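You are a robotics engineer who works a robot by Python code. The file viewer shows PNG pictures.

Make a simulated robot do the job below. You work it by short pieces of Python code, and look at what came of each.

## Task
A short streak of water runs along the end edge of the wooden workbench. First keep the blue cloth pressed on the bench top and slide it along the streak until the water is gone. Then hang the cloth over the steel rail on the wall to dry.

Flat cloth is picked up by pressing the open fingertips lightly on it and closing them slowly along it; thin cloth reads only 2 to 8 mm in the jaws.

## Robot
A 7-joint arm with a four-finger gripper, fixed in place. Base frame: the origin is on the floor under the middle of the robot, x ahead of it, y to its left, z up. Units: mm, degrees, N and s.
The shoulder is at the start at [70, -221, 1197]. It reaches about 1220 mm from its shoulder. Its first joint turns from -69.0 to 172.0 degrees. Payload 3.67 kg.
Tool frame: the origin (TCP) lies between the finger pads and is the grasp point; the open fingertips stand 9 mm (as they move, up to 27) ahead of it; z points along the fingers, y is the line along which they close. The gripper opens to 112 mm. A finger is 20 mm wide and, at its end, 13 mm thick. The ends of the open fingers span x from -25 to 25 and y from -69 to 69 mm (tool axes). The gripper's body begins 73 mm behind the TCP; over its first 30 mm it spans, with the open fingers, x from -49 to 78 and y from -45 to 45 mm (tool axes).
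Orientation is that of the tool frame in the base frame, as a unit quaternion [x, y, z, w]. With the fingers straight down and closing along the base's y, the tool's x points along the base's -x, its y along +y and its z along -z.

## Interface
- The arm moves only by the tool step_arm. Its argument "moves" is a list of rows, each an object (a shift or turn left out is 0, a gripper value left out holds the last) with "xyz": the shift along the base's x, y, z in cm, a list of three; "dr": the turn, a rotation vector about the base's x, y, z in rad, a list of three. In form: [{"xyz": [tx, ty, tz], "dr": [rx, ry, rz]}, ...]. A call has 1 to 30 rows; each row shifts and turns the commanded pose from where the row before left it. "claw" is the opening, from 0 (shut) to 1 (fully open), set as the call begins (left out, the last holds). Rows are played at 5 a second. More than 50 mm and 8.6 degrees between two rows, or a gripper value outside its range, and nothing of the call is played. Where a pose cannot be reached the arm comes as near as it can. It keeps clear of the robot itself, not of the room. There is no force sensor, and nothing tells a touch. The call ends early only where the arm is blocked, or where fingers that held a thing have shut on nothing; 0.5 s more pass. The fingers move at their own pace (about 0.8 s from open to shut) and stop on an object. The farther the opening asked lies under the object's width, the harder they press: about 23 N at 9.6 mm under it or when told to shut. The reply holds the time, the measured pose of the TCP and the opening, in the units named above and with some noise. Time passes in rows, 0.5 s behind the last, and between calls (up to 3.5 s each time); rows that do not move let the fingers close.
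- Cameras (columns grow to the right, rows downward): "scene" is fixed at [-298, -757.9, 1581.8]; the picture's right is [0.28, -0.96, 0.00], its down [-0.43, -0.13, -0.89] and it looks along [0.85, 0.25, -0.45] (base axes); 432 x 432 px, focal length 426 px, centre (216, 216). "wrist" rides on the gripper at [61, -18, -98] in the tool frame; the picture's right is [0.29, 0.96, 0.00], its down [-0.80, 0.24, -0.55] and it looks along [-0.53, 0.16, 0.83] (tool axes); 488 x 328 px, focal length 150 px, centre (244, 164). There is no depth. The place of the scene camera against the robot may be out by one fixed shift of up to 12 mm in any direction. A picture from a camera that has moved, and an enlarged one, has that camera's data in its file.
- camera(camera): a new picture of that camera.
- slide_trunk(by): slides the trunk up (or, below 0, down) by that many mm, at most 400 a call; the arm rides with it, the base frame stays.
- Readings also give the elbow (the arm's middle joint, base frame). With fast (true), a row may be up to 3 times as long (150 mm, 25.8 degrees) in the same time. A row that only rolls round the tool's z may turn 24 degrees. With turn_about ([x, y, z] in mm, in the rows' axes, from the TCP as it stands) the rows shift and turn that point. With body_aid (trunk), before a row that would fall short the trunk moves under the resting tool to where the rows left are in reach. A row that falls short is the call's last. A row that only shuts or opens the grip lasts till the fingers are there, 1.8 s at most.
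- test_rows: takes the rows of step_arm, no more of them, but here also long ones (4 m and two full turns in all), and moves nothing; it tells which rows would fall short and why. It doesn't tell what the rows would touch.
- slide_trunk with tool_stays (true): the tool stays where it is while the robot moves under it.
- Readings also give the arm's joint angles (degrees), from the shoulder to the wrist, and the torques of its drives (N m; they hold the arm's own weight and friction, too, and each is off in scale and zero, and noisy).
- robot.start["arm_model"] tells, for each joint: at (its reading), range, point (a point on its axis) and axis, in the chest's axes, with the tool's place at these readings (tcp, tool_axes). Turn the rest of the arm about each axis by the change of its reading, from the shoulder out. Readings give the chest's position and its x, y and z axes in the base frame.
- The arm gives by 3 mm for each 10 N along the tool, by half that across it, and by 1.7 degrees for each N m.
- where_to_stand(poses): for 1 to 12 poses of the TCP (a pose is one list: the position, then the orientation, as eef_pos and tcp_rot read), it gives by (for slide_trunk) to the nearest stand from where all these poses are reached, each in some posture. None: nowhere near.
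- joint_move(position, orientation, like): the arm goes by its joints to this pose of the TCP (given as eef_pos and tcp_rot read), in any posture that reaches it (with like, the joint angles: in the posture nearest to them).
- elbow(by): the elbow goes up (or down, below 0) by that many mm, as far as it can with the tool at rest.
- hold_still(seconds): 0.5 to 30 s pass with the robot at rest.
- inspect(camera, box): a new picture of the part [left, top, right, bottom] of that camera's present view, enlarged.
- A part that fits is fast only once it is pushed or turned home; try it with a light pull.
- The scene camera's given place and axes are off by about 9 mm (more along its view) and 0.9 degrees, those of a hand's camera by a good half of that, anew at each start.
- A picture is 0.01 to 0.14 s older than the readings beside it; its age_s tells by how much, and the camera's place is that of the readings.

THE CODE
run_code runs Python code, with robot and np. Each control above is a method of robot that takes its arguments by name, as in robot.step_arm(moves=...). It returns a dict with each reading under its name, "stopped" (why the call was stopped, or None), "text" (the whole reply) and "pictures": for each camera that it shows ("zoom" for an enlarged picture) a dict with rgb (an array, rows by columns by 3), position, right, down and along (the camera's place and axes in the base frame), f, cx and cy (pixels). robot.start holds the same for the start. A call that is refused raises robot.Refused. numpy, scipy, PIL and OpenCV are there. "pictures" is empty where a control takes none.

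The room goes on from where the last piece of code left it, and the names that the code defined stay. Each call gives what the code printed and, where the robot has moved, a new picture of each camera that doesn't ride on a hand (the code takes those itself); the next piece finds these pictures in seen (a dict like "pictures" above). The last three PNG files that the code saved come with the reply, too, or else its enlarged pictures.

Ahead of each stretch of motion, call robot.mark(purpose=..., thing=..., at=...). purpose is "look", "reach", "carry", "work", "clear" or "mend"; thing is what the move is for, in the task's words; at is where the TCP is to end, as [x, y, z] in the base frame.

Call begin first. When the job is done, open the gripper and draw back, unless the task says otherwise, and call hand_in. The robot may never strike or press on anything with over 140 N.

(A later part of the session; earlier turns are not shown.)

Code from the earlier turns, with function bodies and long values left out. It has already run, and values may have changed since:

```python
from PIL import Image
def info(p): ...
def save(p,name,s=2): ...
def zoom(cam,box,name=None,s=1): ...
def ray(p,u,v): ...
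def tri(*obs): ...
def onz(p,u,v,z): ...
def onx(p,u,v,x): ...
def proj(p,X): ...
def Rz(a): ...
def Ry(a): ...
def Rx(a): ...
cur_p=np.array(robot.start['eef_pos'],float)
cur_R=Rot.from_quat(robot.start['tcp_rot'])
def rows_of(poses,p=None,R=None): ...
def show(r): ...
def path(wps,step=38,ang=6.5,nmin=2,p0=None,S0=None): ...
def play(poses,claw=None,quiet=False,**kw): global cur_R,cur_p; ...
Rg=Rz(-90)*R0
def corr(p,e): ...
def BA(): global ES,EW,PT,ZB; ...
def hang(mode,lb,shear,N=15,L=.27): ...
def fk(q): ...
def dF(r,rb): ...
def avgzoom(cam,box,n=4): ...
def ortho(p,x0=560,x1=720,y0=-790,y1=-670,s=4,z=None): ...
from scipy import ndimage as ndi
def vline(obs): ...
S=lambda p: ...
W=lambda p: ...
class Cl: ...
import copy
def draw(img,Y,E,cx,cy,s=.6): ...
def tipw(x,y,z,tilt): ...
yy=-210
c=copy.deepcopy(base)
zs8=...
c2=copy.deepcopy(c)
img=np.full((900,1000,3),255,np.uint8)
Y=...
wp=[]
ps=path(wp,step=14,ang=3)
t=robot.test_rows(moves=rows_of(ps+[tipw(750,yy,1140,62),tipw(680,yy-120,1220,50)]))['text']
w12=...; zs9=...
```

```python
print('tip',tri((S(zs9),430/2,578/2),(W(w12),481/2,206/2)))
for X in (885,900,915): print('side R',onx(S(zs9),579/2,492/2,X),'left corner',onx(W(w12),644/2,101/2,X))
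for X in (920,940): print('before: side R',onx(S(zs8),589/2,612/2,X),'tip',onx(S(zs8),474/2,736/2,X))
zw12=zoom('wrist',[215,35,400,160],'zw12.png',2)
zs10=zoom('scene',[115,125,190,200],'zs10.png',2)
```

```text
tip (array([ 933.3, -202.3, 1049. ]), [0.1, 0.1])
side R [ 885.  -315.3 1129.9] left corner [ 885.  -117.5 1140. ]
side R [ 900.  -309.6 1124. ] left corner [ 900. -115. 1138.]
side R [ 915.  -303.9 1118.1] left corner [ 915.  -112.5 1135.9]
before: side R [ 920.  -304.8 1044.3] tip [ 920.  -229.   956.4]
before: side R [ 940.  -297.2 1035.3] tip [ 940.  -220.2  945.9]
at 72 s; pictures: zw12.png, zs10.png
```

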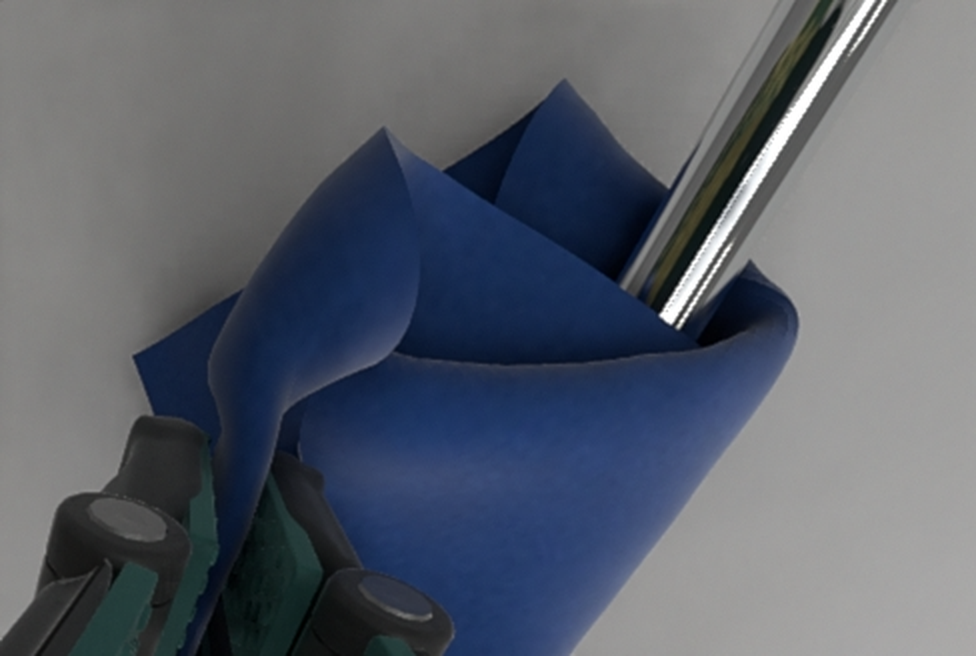

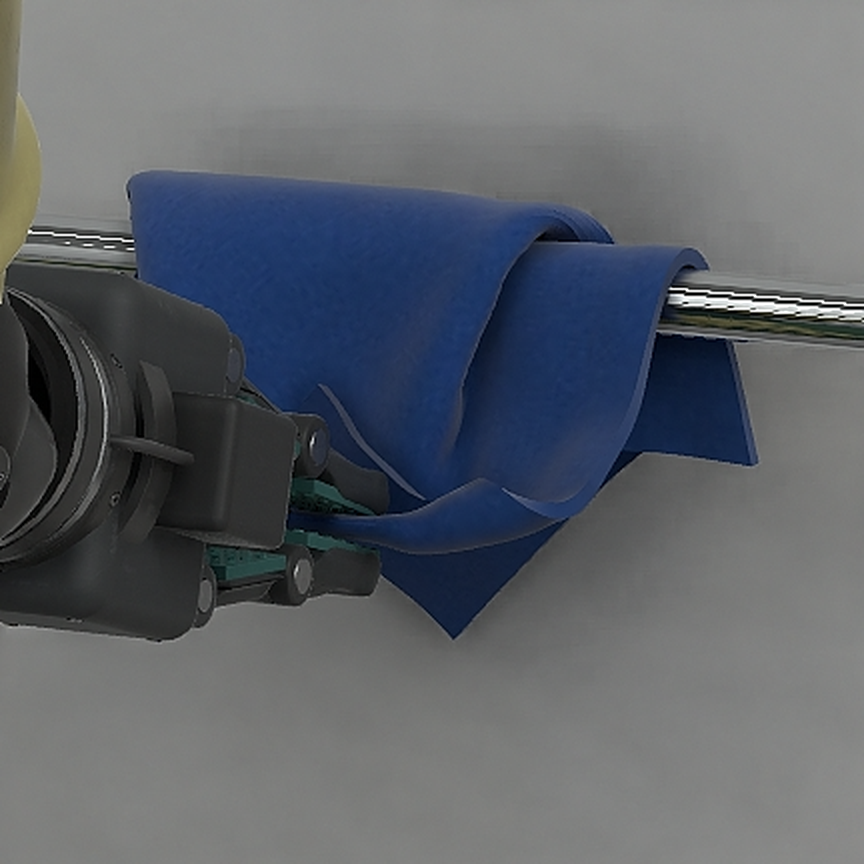

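```python
robot.mark(purpose='clear',thing='blue cloth on the steel rail',at=[680,-260,1170])
p=cur_p.copy()
r=play([(p,cur_R),(p,cur_R)]+path([(p+[-65,0,-4],cur_R)],step=9),claw=0.3)
w13=robot.camera(camera='wrist')['pictures']['wrist']; save(w13,'w13.png')
zs11=zoom('scene',[90,110,200,220],'zs11.png',2)
```

```text
cmd [ 735.8 -210.  1130.8]
{'t': 74.8, 'stopped': None, 'eef_pos': [736.0, -209.1, 1132.3], 'tcp_rot': [0.605, 0.608, 0.364, 0.363], 'gripper_width': 33.5, 'joint angles': [153.6, 21.2, 14.0, 132.3, 21.8, 42.7, 52.8], 'joint torques': [31.28, -8.14, 7.39, -9.53, -0.56, 1.23, -0.06], 'elbow': [316.4, -401.3, 1616.2], 'chest position': [0.6, -0.9, 1196.6]}
at 75 s; pictures: scene, w13.png, zs11.png
```

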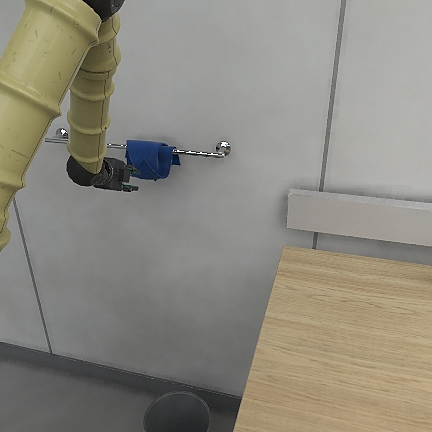

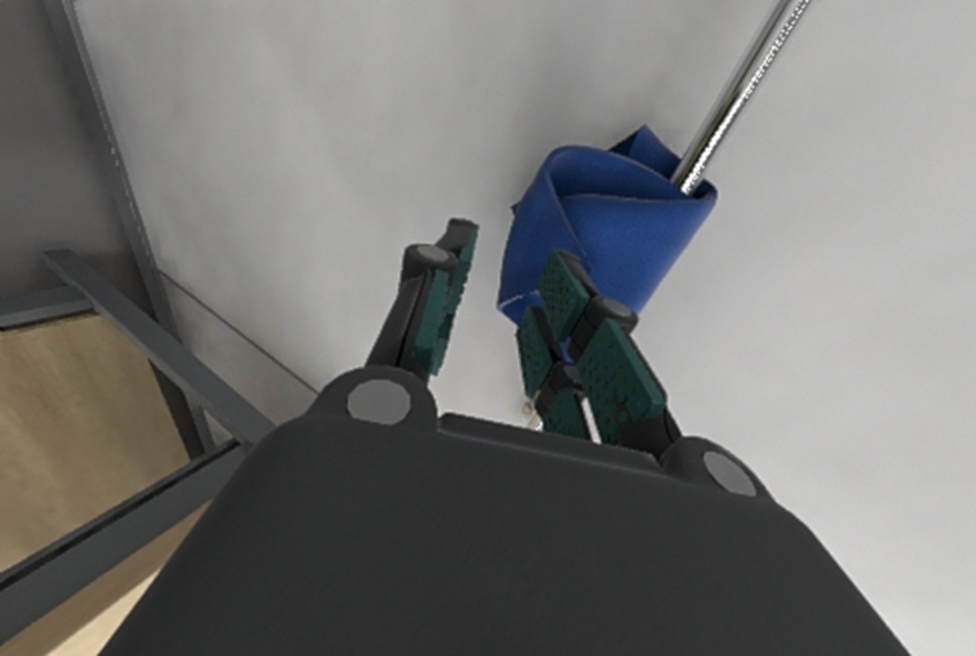

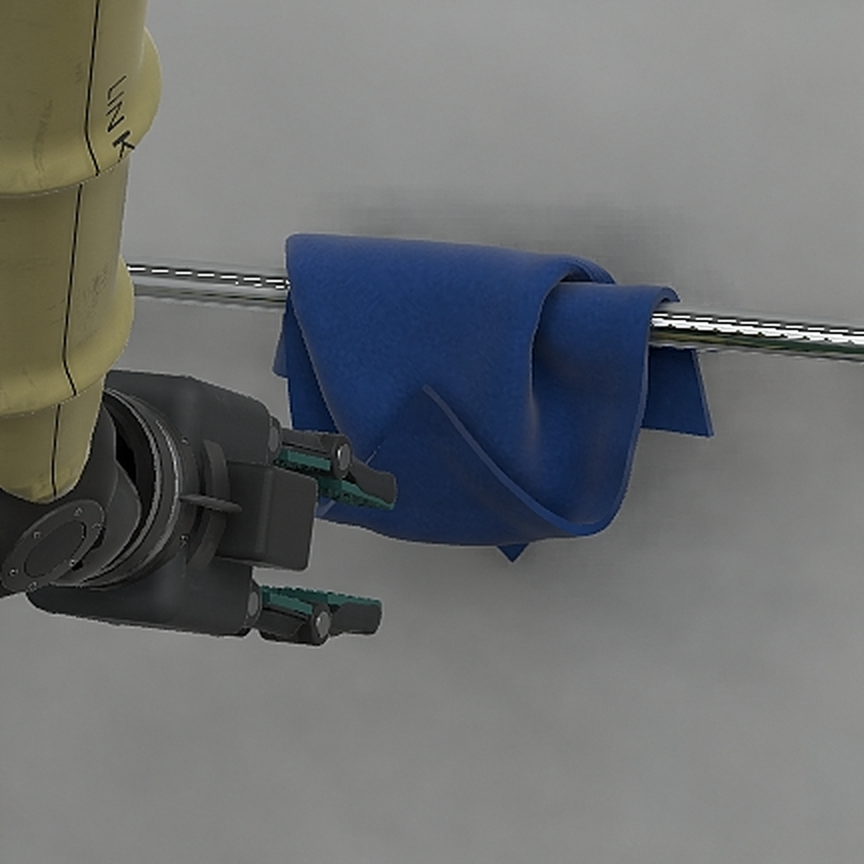

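```python
ps=path([([645,-210,1130],Ry(-38)*Rg)],step=25,ang=5)
t=robot.test_rows(moves=rows_of(ps))['text'];print(len(ps),t)
if 'every row' in t:
    robot.mark(purpose='clear',thing='blue cloth on the steel rail',at=[645,-210,1130])
    r=play(ps,claw=1)
zs12=zoom('scene',[90,110,200,220],'zs12.png',2)
zs13=avgzoom('scene',[230,230,432,432]);save(zs13,'zs13.png',2)
w14=robot.camera(camera='wrist')['pictures']['wrist']; save(w14,'w14.png')
def bm(p):
    a=np.asarray(p['rgb'],float);m=(a[...,2]>a[...,0]+18)&(a[...,2]>a[...,1]+10);m[:,205:]&=True;m[:,:205]=False;m=ndi.binary_opening(m,iterations=1);v,u=np.nonzero(m);return m.sum(),u.mean().round(2),v.mean().round(2),v.min(),v.max()
print(bm(zs11),bm(zs12))
```

```text
7 every row is in reach
cmd [ 645. -210. 1130.]
{'t': 78.0, 'stopped': None, 'eef_pos': [646.0, -207.7, 1130.9], 'tcp_rot': [0.669, 0.669, 0.23, 0.229], 'gripper_width': 112.1, 'joint angles': [166.5, 4.3, 4.2, 134.9, 43.8, 8.5, 45.8], 'joint torques': [24.37, -0.98, 1.11, -11.31, -0.1, 0.86, -0.08], 'elbow': [227.2, -258.5, 1692.7], 'chest position': [0.6, -0.6, 1196.6]}
(np.int64(17732), np.float64(265.91), np.float64(196.21), np.int64(120), np.int64(279)) (np.int64(17845), np.float64(265.65), np.float64(196.65), np.int64(120), np.int64(279))
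at 78 s; pictures: scene, zs12.png, zs13.png, w14.png
```

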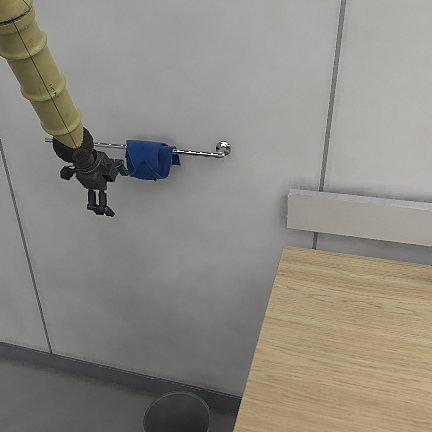

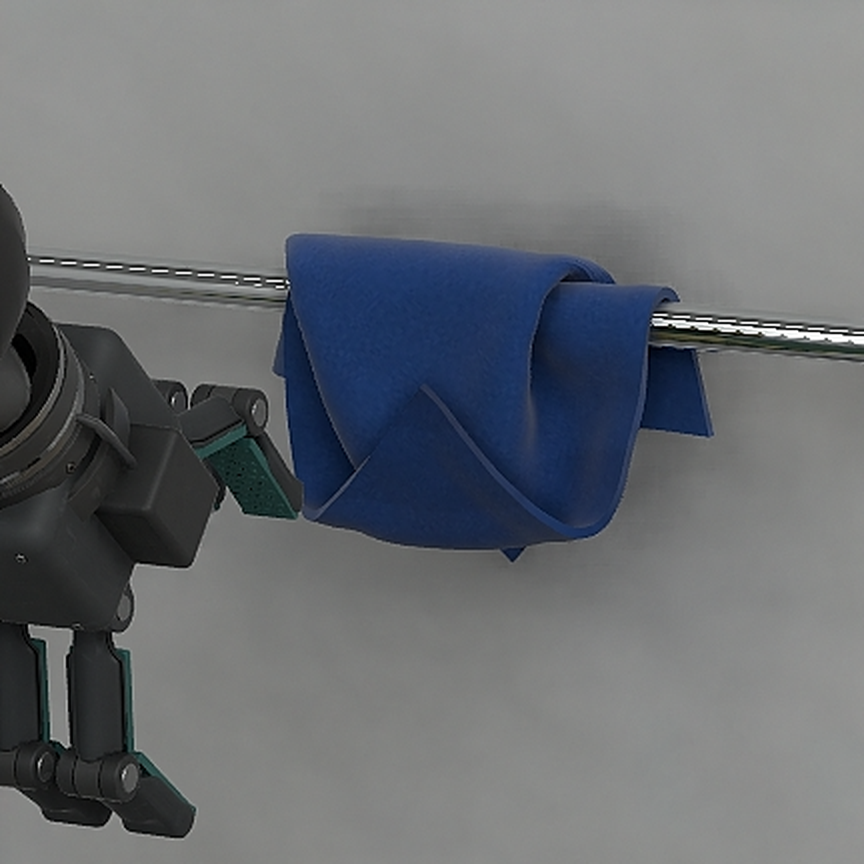

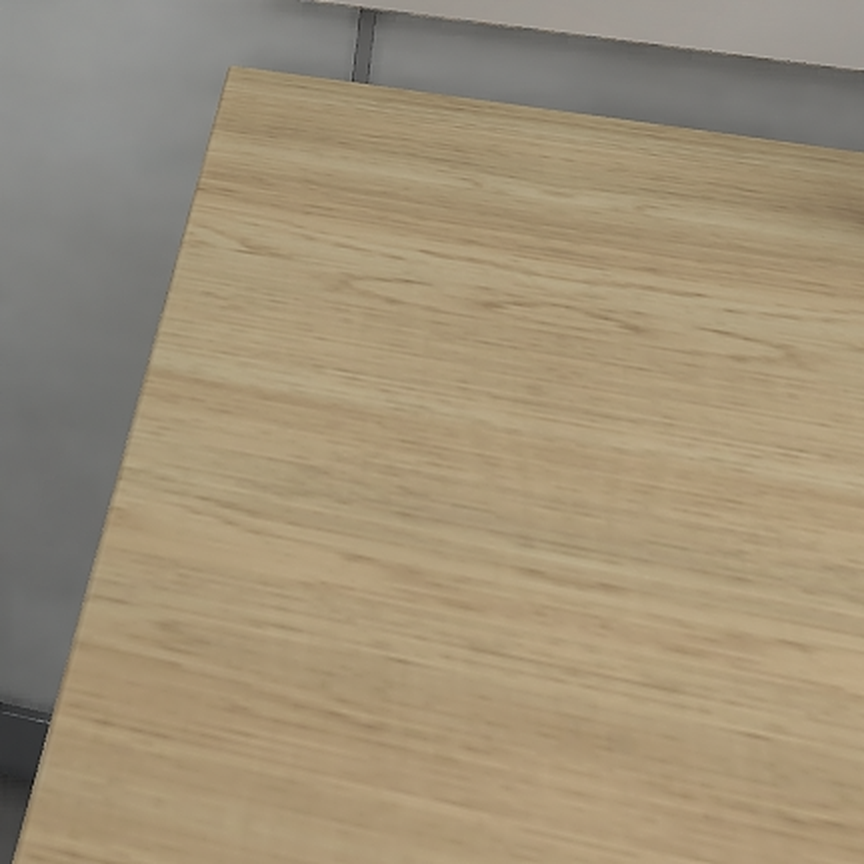

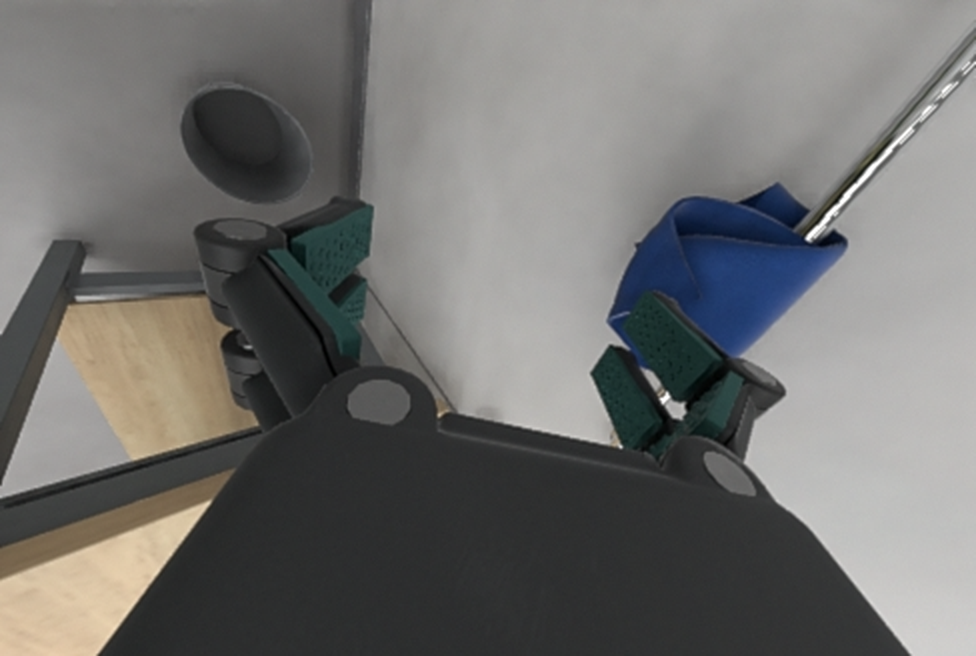

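```python
robot.hold_still(seconds=5)
zs14=zoom('scene',[90,110,200,220],'zs14.png',2);print(bm(zs12),bm(zs14))
print('front low',onx(S(zs14),440/2,548/2,850))
```

```text
(np.int64(17845), np.float64(265.65), np.float64(196.65), np.int64(120), np.int64(279)) (np.int64(17842), np.float64(265.66), np.float64(196.65), np.int64(120), np.int64(279))
front low [ 850.  -211.2 1084.7]
at 83 s; pictures: scene, zs14.png
```

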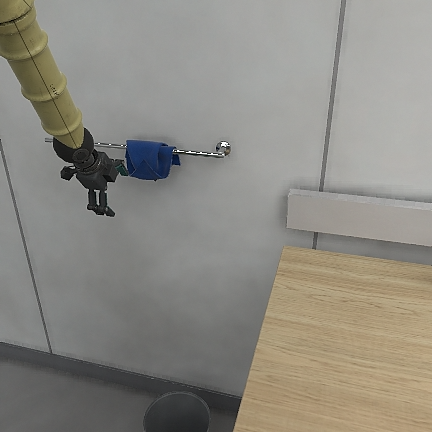

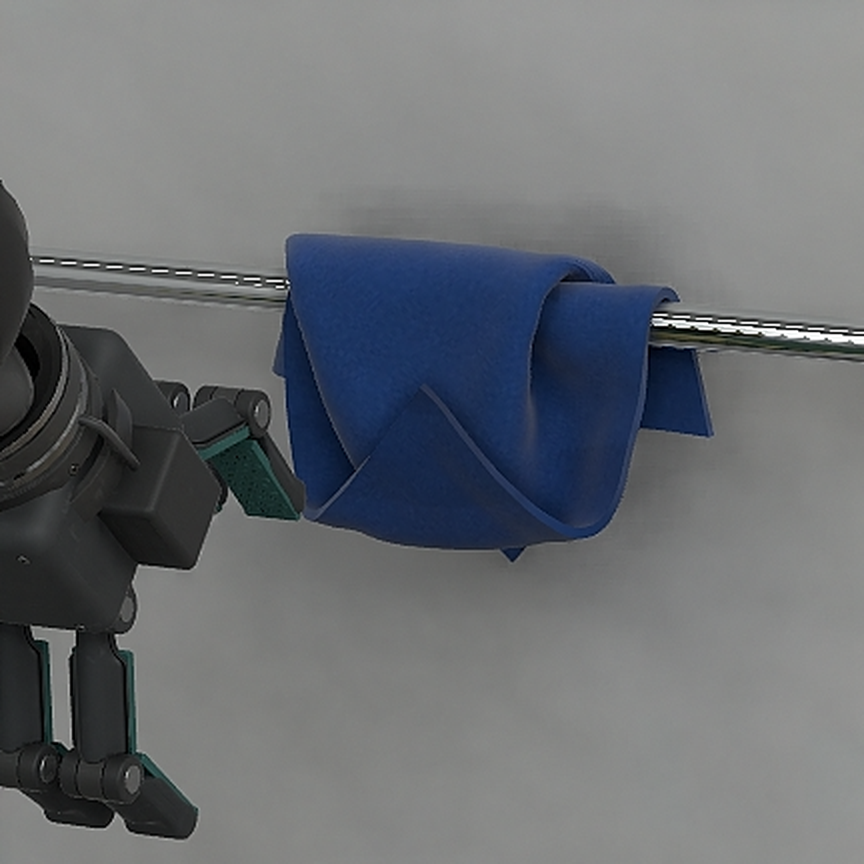

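Request:
hand_in()

```text
Handed in.
```

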